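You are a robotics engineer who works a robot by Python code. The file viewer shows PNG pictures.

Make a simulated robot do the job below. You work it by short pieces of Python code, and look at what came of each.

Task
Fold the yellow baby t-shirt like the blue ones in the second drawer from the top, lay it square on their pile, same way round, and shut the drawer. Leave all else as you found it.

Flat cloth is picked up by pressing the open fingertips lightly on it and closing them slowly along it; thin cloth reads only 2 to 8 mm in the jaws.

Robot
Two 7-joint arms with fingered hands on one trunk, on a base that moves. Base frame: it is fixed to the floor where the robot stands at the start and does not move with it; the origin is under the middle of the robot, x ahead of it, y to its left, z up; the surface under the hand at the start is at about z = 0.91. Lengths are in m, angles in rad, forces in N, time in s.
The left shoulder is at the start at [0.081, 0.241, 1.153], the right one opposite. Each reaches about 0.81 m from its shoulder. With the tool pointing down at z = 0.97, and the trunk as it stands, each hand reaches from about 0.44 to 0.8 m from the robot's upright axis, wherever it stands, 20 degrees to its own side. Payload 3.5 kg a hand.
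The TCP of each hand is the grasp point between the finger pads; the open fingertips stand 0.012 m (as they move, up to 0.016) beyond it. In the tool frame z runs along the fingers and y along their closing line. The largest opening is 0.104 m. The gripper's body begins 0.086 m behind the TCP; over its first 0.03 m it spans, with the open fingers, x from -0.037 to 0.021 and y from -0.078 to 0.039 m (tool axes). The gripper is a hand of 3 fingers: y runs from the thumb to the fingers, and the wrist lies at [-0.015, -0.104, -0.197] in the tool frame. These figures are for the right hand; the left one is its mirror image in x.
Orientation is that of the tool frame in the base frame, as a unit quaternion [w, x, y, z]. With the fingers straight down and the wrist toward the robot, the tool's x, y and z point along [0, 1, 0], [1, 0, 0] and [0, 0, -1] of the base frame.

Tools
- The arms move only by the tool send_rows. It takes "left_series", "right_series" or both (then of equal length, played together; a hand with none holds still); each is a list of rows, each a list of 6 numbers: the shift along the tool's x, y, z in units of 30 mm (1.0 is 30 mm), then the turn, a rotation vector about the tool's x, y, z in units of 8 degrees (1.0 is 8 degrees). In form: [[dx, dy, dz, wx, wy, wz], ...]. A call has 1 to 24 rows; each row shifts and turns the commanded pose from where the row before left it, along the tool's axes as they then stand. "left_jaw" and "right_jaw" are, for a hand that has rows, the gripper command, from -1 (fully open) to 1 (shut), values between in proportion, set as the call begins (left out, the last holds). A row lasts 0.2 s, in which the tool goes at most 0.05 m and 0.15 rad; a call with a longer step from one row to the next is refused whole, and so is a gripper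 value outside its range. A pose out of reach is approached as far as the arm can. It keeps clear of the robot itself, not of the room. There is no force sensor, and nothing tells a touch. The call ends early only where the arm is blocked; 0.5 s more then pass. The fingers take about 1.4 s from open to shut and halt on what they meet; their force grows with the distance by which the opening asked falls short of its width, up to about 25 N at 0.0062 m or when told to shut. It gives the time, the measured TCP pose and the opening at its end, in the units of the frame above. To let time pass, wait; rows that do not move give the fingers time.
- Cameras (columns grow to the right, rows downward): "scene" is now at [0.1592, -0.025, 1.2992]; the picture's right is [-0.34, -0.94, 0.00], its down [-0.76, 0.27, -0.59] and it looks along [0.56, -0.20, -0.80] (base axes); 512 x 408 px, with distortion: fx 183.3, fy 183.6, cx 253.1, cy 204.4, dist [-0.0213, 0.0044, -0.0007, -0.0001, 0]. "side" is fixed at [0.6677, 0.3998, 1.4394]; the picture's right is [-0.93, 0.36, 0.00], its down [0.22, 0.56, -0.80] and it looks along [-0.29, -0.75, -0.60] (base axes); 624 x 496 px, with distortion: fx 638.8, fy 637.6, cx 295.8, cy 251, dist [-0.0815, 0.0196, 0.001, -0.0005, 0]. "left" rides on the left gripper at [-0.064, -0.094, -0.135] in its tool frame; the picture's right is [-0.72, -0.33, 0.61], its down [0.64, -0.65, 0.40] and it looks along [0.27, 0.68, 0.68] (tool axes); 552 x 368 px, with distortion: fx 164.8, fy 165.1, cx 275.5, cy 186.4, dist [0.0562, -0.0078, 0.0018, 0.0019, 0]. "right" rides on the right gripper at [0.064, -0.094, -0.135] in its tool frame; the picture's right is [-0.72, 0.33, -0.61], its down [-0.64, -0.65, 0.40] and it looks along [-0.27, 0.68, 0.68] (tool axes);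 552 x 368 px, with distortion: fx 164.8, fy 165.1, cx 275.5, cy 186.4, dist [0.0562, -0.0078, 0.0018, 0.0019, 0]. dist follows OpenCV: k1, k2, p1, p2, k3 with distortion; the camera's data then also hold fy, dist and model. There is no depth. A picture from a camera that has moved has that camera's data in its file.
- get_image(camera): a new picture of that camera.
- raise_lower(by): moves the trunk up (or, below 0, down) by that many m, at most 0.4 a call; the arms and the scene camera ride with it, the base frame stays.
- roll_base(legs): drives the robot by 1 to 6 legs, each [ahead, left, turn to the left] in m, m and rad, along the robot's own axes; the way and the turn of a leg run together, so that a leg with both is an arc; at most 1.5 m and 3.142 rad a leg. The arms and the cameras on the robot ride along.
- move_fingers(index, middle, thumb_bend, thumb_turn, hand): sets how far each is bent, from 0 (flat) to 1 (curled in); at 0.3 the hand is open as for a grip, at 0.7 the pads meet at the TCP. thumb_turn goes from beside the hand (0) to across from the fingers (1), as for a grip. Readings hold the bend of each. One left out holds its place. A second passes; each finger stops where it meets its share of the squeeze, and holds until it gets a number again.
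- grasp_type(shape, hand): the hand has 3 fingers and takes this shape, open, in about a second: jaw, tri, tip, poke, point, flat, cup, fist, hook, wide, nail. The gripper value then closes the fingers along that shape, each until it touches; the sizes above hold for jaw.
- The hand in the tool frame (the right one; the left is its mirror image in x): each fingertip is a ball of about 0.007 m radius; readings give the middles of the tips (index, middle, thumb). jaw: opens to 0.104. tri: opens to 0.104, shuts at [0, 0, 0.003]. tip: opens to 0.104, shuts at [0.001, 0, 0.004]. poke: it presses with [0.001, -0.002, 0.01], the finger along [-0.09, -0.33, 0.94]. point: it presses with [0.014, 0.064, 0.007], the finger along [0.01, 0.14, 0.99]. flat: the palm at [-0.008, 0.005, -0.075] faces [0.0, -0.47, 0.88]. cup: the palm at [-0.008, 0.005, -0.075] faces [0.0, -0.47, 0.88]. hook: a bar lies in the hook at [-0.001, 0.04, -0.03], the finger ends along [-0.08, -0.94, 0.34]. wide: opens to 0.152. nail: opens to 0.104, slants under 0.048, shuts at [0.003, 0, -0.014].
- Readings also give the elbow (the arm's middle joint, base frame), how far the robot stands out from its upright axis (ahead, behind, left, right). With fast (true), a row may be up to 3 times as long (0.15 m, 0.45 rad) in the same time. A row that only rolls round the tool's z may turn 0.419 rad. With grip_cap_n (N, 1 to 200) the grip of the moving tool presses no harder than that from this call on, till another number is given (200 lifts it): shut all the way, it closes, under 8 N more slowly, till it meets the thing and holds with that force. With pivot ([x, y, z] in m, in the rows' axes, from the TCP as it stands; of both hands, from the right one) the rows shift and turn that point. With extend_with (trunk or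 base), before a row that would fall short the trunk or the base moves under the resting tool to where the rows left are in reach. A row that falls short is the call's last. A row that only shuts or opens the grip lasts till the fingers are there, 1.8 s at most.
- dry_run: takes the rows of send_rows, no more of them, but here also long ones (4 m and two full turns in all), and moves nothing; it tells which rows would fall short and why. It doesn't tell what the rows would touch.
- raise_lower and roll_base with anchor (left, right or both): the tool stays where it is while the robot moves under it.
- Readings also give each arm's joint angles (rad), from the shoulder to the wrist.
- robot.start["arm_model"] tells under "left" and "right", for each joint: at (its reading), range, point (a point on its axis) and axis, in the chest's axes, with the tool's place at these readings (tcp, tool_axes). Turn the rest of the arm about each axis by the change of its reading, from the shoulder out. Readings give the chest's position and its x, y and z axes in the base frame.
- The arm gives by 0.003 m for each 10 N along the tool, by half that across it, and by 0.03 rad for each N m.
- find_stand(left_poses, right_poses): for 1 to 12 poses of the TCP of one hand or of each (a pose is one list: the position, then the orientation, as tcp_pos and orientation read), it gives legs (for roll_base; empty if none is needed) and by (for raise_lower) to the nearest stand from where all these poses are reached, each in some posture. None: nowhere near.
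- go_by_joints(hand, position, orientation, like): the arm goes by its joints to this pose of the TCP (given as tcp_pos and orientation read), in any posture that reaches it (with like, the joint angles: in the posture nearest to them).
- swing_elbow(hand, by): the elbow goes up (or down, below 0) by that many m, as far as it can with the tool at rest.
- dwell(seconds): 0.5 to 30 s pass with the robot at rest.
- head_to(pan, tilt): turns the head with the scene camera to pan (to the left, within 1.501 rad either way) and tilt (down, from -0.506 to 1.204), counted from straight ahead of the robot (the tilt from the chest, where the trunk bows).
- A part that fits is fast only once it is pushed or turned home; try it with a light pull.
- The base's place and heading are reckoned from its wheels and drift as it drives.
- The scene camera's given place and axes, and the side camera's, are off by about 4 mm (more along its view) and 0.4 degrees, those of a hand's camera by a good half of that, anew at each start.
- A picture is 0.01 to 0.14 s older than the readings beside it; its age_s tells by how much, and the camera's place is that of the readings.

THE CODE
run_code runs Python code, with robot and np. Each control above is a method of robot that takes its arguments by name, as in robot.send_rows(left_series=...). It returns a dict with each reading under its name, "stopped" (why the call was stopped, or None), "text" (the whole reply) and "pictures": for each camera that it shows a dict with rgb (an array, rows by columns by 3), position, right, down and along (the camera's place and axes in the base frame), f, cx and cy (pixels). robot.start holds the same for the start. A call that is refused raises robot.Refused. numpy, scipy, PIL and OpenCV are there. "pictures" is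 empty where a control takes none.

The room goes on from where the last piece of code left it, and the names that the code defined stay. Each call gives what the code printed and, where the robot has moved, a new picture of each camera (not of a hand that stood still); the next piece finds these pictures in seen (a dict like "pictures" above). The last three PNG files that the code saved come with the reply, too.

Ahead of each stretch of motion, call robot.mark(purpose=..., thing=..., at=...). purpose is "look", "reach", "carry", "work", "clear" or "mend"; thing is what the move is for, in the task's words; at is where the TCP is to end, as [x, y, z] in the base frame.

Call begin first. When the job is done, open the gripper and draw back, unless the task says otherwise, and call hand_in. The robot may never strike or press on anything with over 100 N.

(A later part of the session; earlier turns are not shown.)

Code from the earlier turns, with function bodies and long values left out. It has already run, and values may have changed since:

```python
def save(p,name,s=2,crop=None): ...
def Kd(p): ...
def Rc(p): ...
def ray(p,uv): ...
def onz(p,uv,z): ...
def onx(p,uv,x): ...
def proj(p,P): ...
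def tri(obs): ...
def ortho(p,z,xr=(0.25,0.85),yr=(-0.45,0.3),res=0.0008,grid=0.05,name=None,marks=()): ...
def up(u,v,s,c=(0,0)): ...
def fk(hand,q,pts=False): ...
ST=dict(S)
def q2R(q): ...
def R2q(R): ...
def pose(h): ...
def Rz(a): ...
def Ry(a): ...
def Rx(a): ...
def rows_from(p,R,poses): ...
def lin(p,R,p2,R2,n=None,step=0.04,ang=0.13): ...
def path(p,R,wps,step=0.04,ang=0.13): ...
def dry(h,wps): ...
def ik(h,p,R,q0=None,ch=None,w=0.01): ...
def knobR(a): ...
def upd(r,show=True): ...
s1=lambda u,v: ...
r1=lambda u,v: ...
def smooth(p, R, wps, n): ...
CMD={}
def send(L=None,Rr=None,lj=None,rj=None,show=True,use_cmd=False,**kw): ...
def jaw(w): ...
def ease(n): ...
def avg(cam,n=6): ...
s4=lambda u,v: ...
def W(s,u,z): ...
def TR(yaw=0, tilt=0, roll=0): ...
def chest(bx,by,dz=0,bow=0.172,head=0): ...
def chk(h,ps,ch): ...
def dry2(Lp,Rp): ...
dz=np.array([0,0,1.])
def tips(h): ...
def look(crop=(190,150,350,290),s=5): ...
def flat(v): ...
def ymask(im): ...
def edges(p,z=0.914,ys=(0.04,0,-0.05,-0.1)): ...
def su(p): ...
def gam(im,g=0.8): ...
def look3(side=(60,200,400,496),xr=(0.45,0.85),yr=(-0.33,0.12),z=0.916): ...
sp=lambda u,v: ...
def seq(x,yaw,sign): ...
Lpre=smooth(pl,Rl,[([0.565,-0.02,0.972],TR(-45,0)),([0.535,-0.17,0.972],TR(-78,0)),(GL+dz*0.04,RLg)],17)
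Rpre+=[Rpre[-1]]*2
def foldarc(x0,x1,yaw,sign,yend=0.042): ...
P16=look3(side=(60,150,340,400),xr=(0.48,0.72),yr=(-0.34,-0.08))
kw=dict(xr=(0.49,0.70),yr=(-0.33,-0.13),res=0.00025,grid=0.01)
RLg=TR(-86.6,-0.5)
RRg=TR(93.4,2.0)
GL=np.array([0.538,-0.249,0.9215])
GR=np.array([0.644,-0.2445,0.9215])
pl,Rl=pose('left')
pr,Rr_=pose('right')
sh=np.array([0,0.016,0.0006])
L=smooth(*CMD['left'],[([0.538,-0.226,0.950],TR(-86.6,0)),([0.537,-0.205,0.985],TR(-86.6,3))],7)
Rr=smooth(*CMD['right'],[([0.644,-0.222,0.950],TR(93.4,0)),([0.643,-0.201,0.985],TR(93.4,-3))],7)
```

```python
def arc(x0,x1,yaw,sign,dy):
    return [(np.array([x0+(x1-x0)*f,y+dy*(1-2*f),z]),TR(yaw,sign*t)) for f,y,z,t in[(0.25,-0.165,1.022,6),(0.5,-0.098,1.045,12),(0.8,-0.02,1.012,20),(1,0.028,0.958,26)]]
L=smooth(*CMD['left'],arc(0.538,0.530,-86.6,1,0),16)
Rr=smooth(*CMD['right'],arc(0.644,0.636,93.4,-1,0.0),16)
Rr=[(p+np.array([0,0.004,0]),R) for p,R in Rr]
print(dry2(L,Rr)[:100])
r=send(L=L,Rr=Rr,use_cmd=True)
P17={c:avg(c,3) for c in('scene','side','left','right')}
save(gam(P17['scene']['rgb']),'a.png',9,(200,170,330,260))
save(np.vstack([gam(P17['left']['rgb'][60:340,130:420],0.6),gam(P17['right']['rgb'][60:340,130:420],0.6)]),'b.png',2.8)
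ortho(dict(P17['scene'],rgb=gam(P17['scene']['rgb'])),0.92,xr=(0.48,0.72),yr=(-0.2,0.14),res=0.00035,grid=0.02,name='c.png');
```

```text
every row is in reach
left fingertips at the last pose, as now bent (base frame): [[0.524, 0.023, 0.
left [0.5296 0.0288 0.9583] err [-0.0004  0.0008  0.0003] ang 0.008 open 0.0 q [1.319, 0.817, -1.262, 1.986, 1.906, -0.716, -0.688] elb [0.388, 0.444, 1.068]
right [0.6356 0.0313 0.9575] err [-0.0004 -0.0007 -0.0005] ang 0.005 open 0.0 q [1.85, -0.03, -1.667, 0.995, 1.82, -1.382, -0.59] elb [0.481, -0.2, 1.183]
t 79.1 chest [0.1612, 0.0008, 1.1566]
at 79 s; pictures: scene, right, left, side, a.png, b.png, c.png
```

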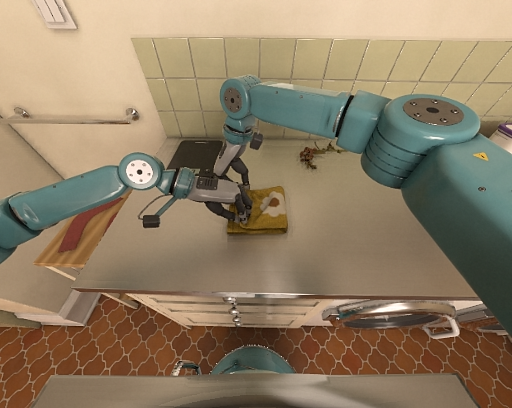

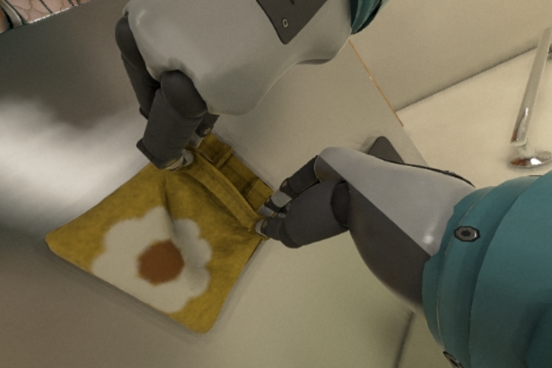

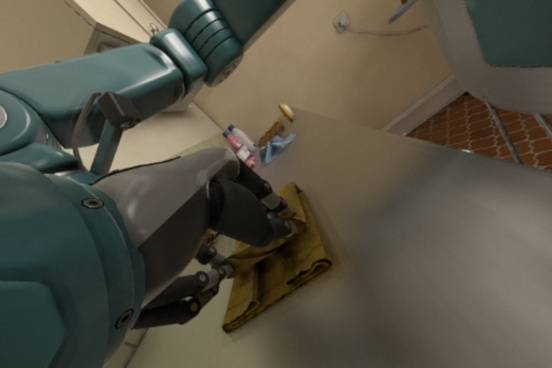

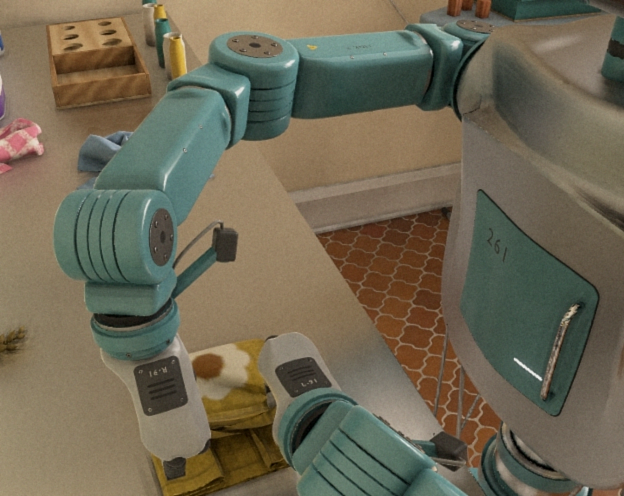

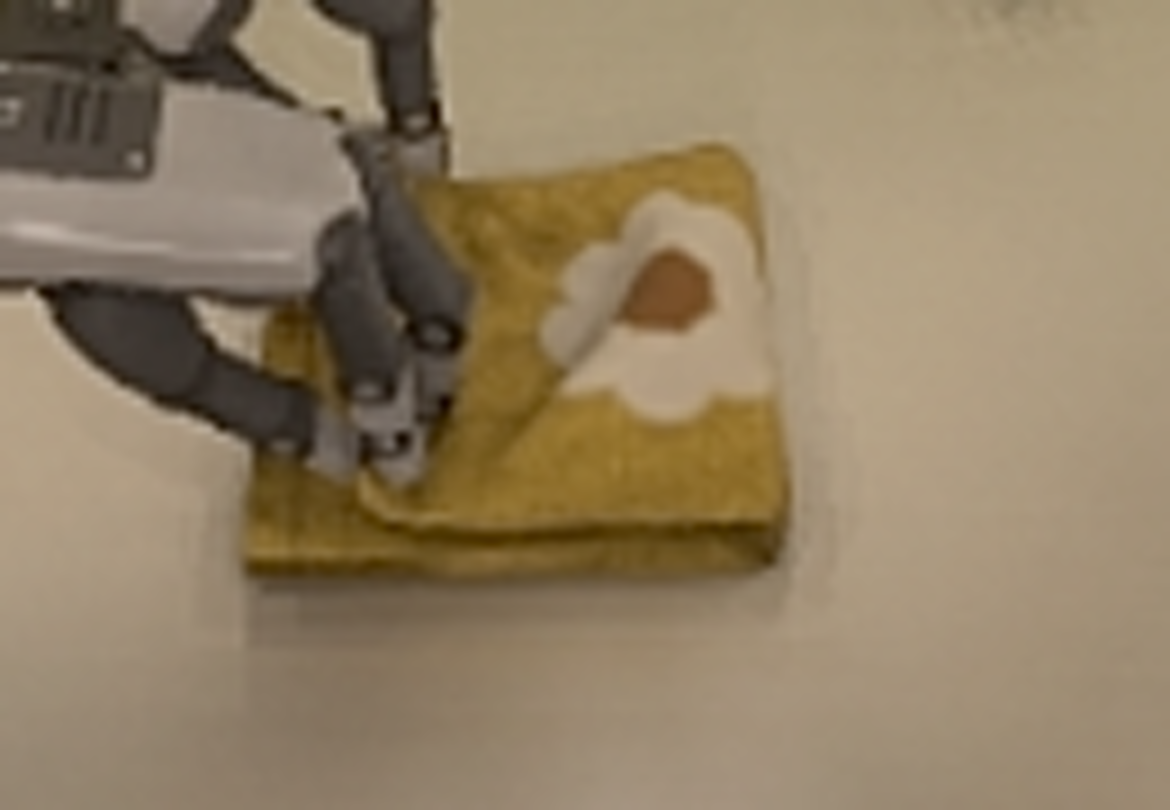

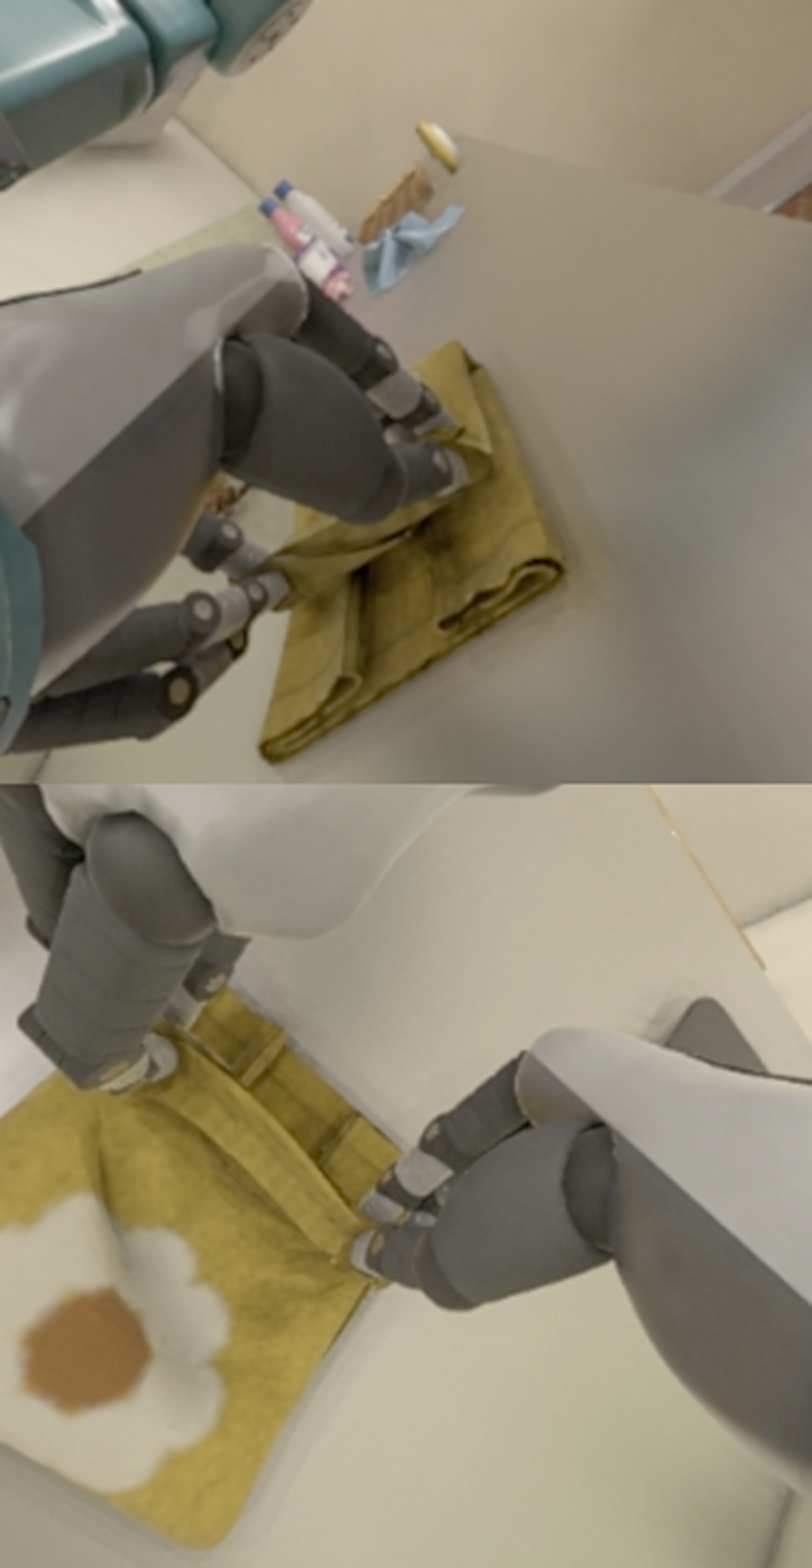

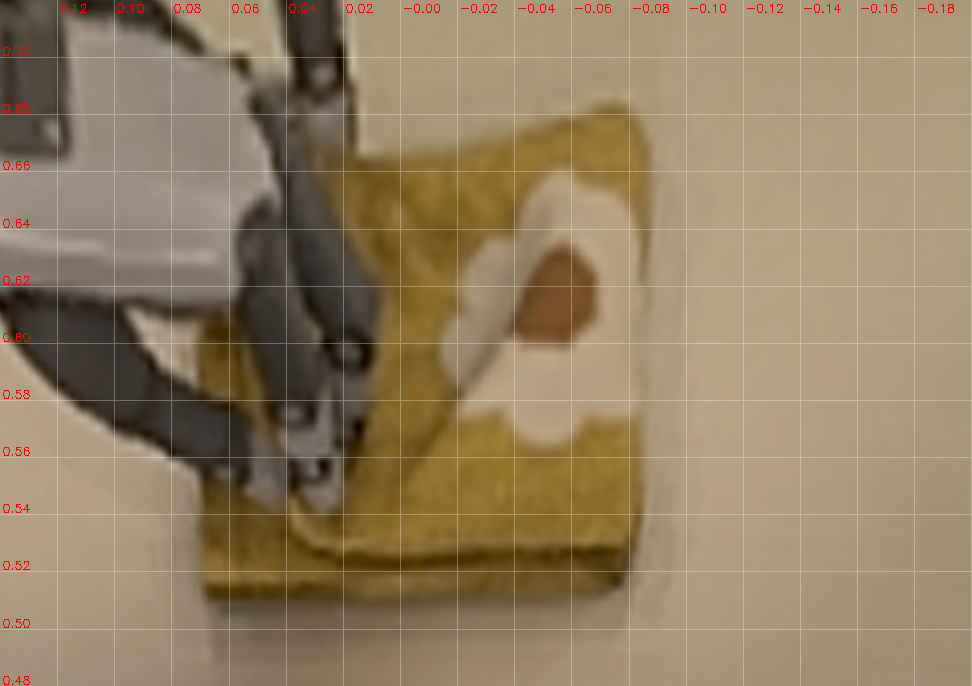

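```python
save(gam(avg('left',6)['rgb'],0.55),'a.png',8,(205,170,350,345))
save(gam(avg('right',4)['rgb'],0.7),'b.png',5,(35,120,295,345))
save(gam(avg('side',4)['rgb'],0.7),'c.png',7,(140,320,310,496))
print(tri([(P17['right'],(160,261)),(P17['scene'],up(668,288,9,(200,170)))]))
print(tri([(P17['right'],(160,261)),(P17['side'],(208,365))]))
```

```text
(array([ 0.5819, -0.0488,  0.9587]), [0.0003, 0.0003])
(array([ 0.5861, -0.0522,  0.9525]), [0.0041, 0.0041])
at 79 s; pictures: a.png, b.png, c.png
```

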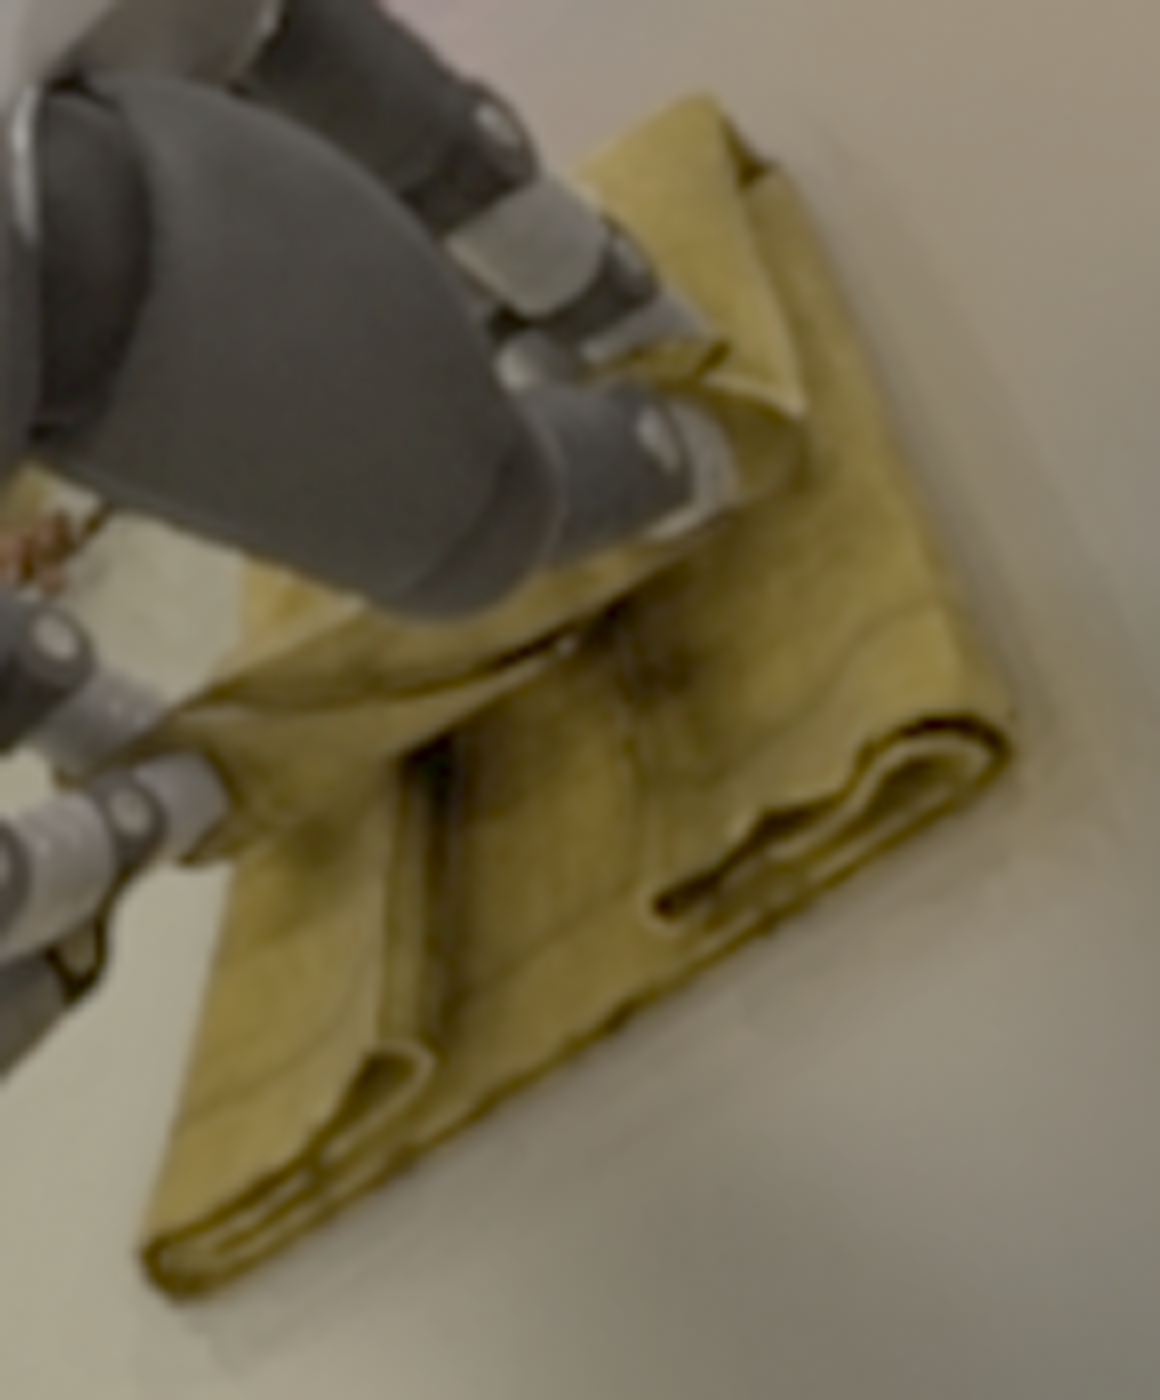

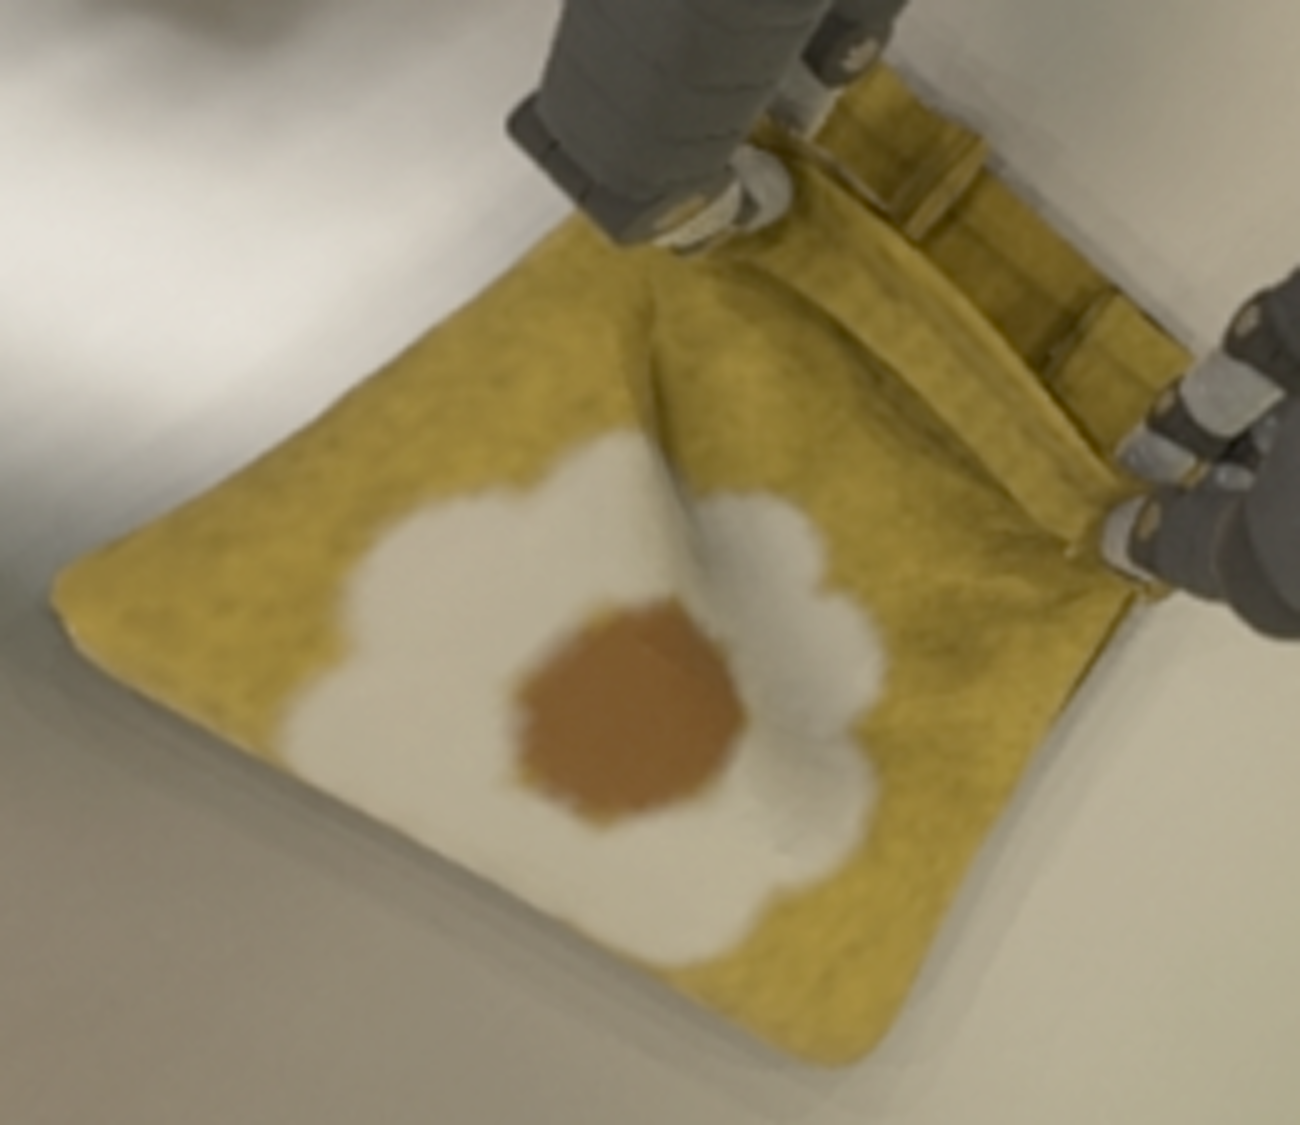

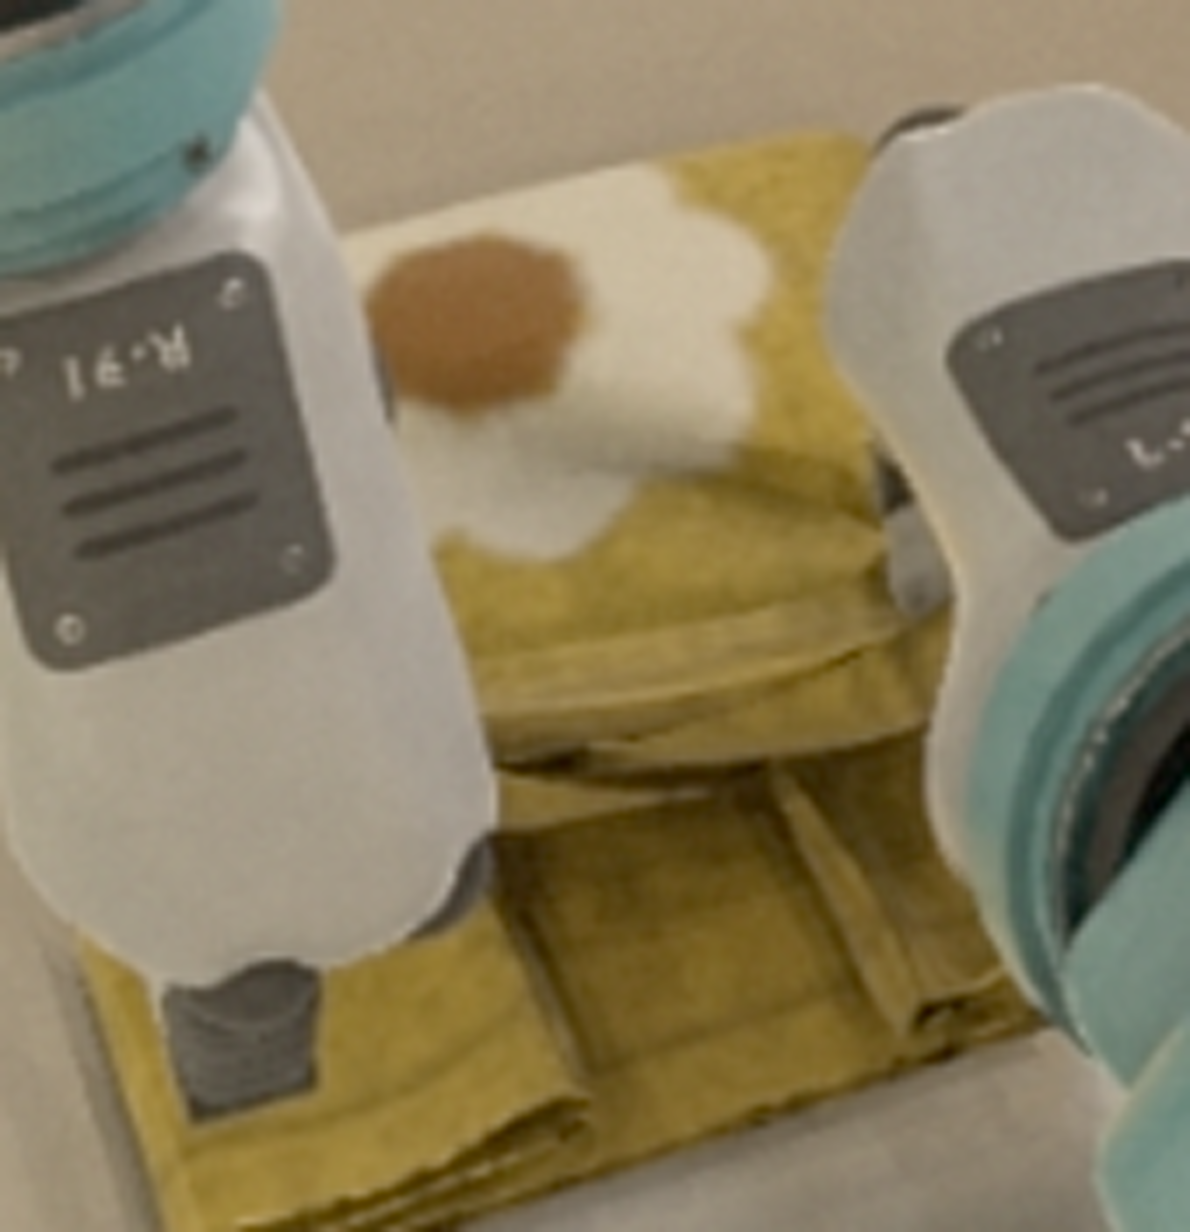

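```python
L=lin(*CMD['left'],[0.531,0.035,0.942],TR(-86.6,28),3);Rr=lin(*CMD['right'],[0.639,0.041,0.942],TR(93.4,-28),3)
r=send(L=L,Rr=Rr,use_cmd=True,show=False)
robot.mark(purpose='clear',thing='yellow baby t-shirt, shoulder corners',at=[0.531,0.055,0.944])
L=lin(*CMD['left'],[0.531,0.054,0.944],TR(-86.6,2),5);Rr=lin(*CMD['right'],[0.639,0.060,0.943],TR(93.4,-1),5)
r=send(L=L,Rr=Rr,use_cmd=True,lj=jaw(0.042),rj=jaw(0.042))
print(tips('left'),tips('right'),sep='\n')
P18={c:avg(c,3) for c in('scene','side','left','right')}
save(gam(P18['scene']['rgb']),'a.png',9,(200,170,330,260))
save(gam(P18['right']['rgb'],0.7),'b.png',4.5,(35,100,315,345))
save(gam(P18['left']['rgb'],0.55),'c.png',7,(200,150,370,345))
```

```text
left [0.5307 0.0544 0.9445] err [-0.0003  0.0004  0.0005] ang 0.002 open 0.0427 q [1.578, 0.709, -1.424, 1.962, 1.693, -1.011, -0.358] elb [0.422, 0.4179, 1.118]
right [0.6384 0.0591 0.9425] err [-0.0006 -0.0009 -0.0005] ang 0.008 open 0.0422 q [1.667, 0.175, -1.485, 1.183, 1.85, -1.098, -0.684] elb [0.484, -0.261, 1.134]
t 82.0 chest [0.161, 0.0007, 1.1573]
[[0.5255 0.0261 0.9415]
 [0.5436 0.0253 0.9415]
 [0.5301 0.0834 0.9406]]
[[0.6314 0.0864 0.9382]
 [0.6481 0.089  0.9389]
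 [0.6395 0.0301 0.9402]]
at 82 s; pictures: scene, right, left, side, a.png, b.png, c.png
```

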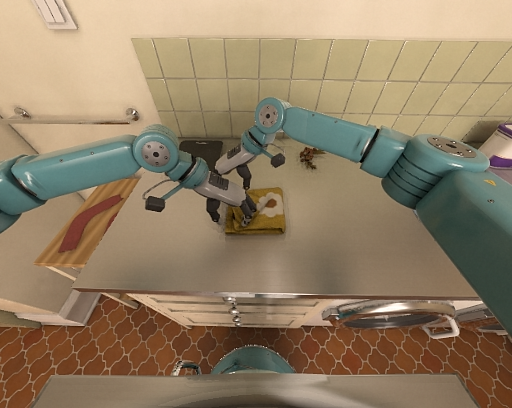

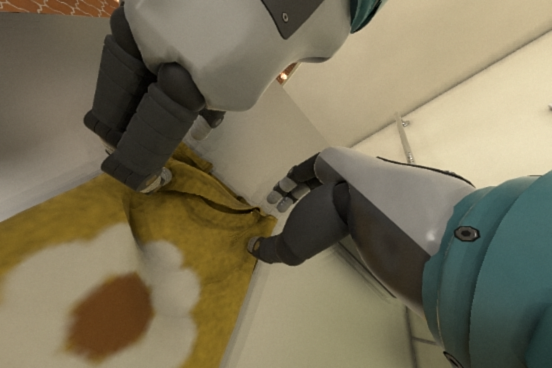

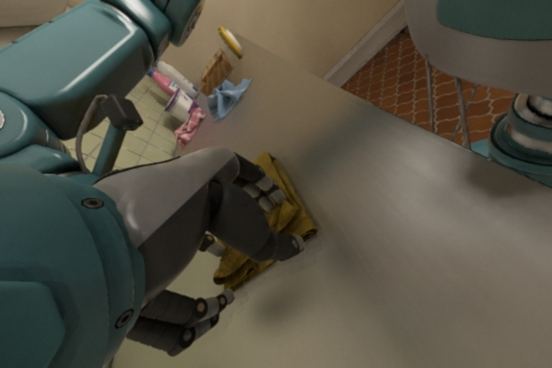

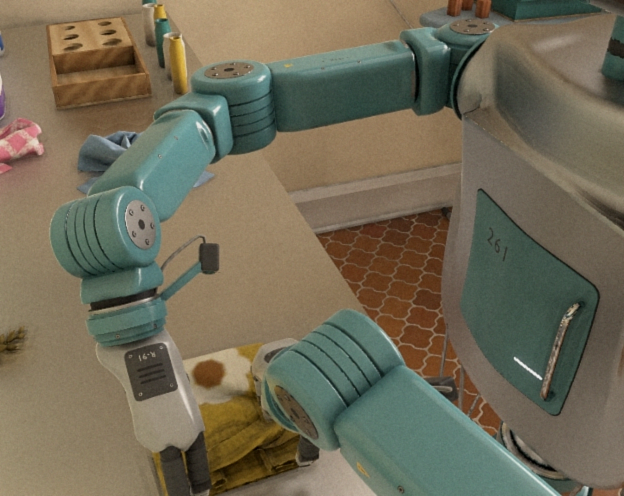

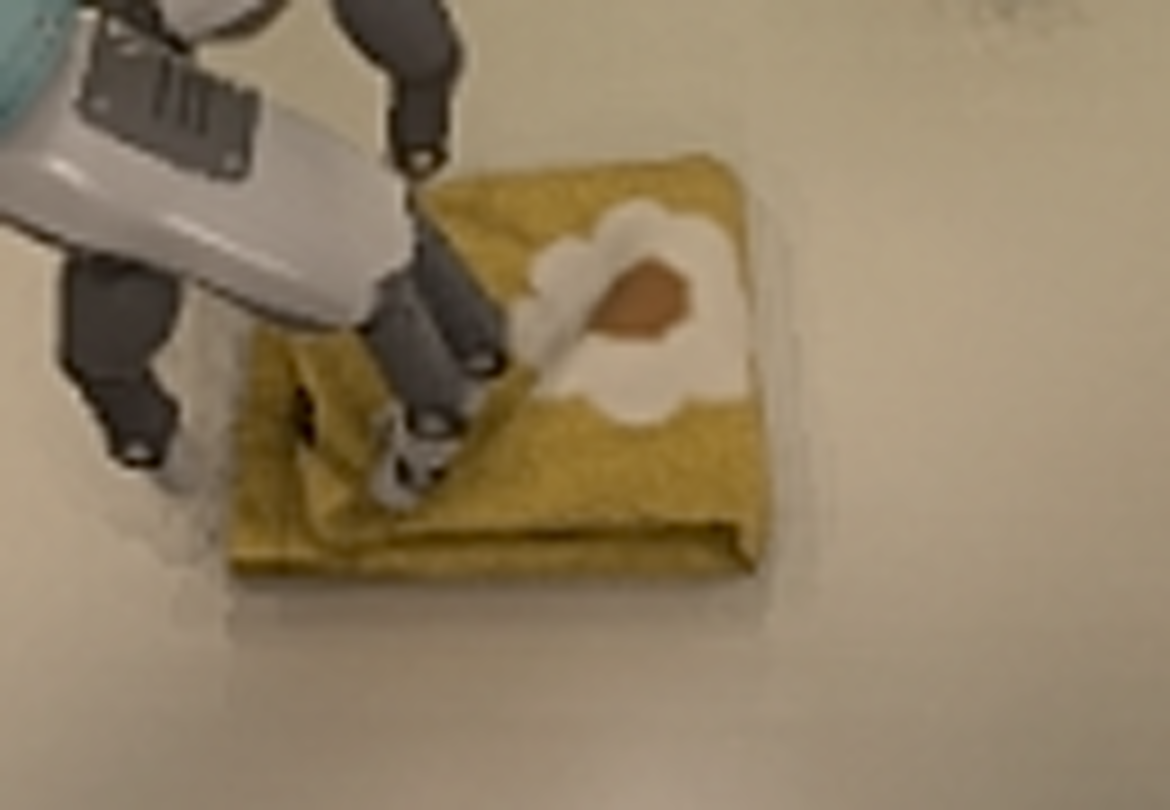

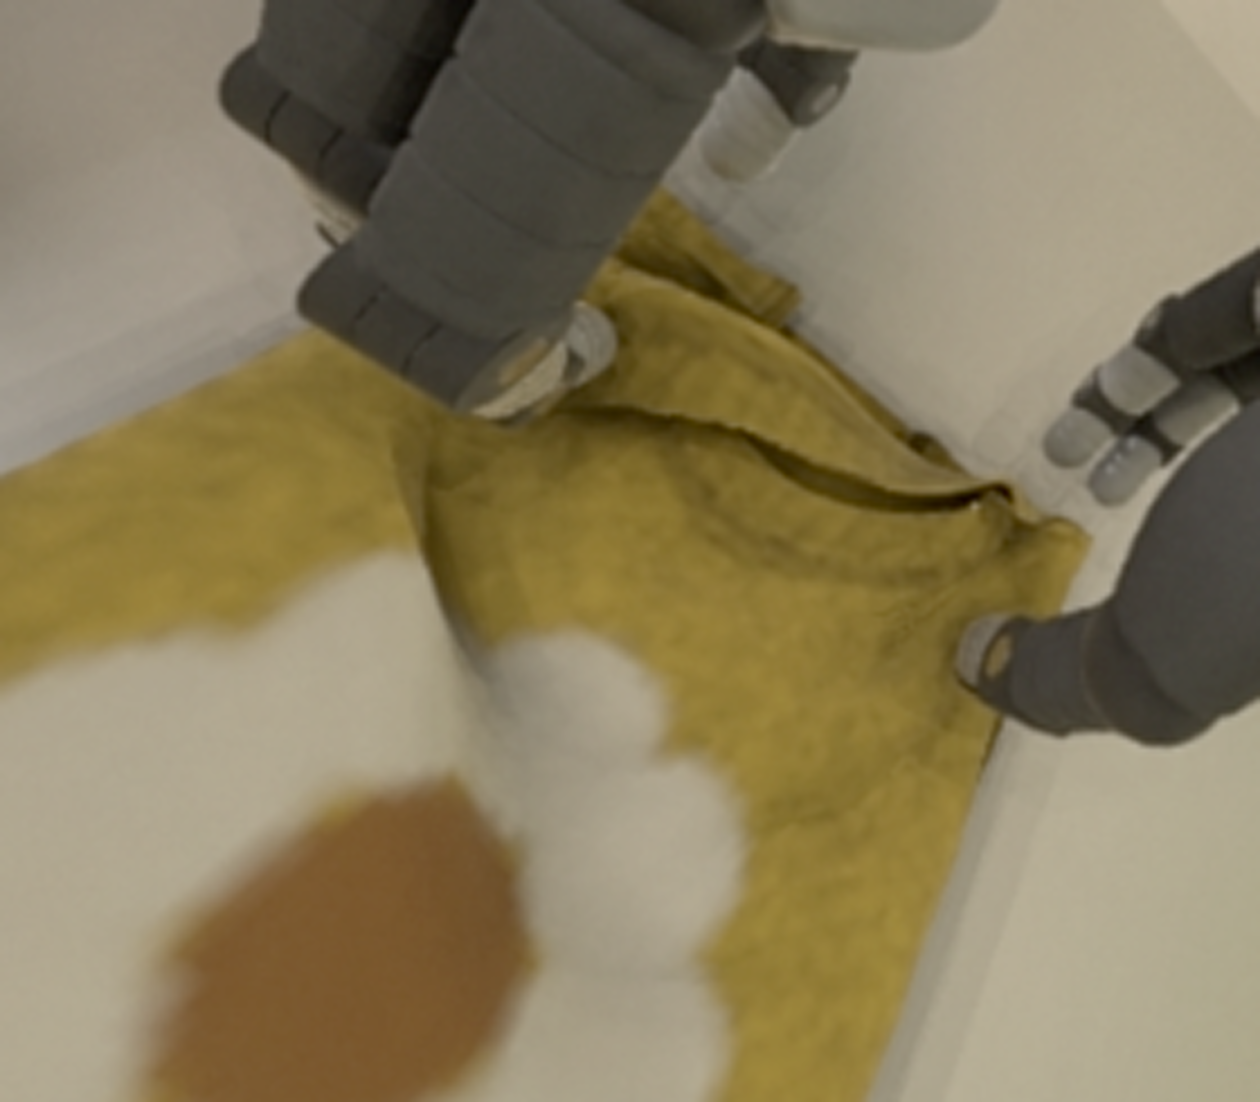

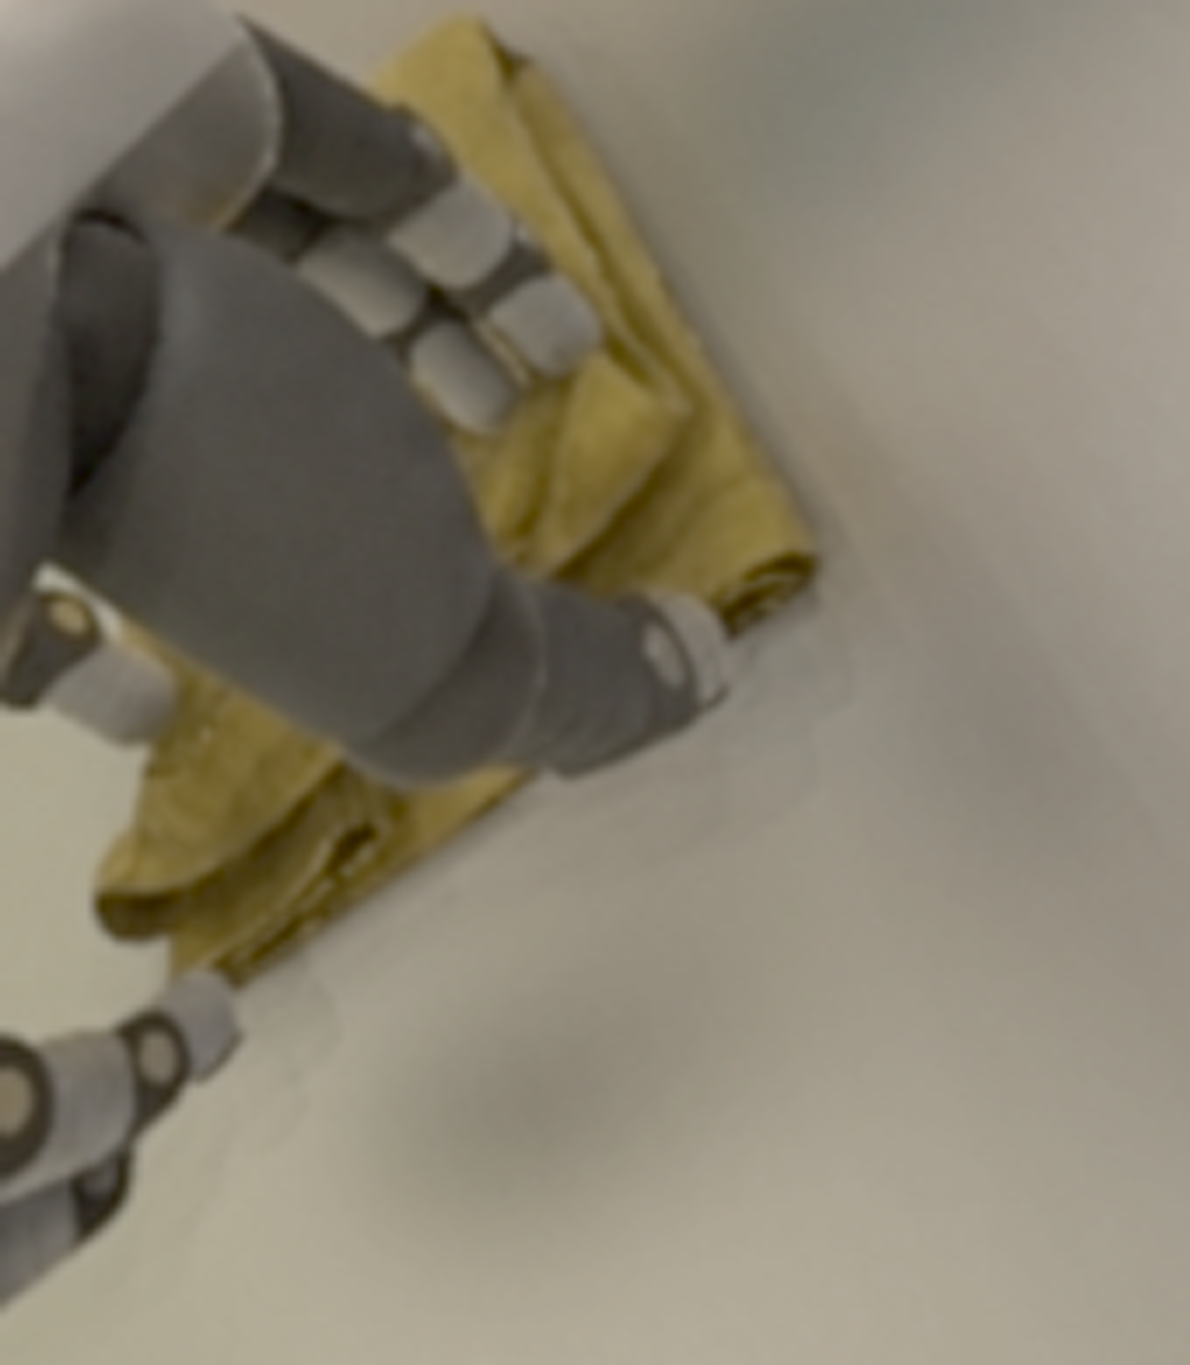

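```python
robot.mark(purpose='work',thing='yellow baby t-shirt, collar',at=[0.531,0.125,0.965])
p1,R1=CMD['left'];d=np.array([0,1.,0])
L=smooth(p1,R1,[(p1+d*0.004-dz*0.003,TR(-86.6,-4)),(p1+d*0.03-dz*0.005,TR(-86.6,-6)),(p1+d*0.06-dz*0.007,TR(-86.6,-6)),(p1+d*0.075+dz*0.025,TR(-86.6,-2))],11)
p0,R0=CMD['right']
Rr=smooth(p0,R0,[(p0+d*0.008-dz*0.001,TR(93.4,2)),(p0+d*0.03-dz*0.003,TR(93.4,4)),(p0+d*0.058-dz*0.005,TR(93.4,4)),(p0+d*0.066+dz*0.028,TR(93.4,4))],11)
print(dry2(L,Rr)[:100])
r=send(L=L,Rr=Rr,use_cmd=True)
P19={c:avg(c,3) for c in('scene','side','left','right')}
save(gam(P19['scene']['rgb']),'a.png',9,(200,170,330,260))
save(gam(P19['right']['rgb'],0.7),'b.png',4,(0,100,315,368))
save(gam(P19['left']['rgb'],0.55),'c.png',7,(200,130,370,325))
```

```text
every row is in reach
left fingertips at the last pose, as now bent (base frame): [[0.526, 0.101, 0.
left [0.5304 0.129  0.9692] err [-0.0006  0.      0.0002] ang 0.003 open 0.0423 q [1.639, 0.888, -1.386, 1.997, 1.826, -1.141, -0.485] elb [0.389, 0.459, 1.136]
right [0.6382 0.1253 0.9706] err [-0.0008 -0.0007 -0.0004] ang 0.005 open 0.0422 q [1.686, 0.003, -1.431, 1.005, 1.885, -1.082, -0.7] elb [0.484, -0.21, 1.14]
t 84.7 chest [0.1613, 0.0007, 1.1565]
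at 85 s; pictures: scene, right, left, side, a.png, b.png, c.png
```

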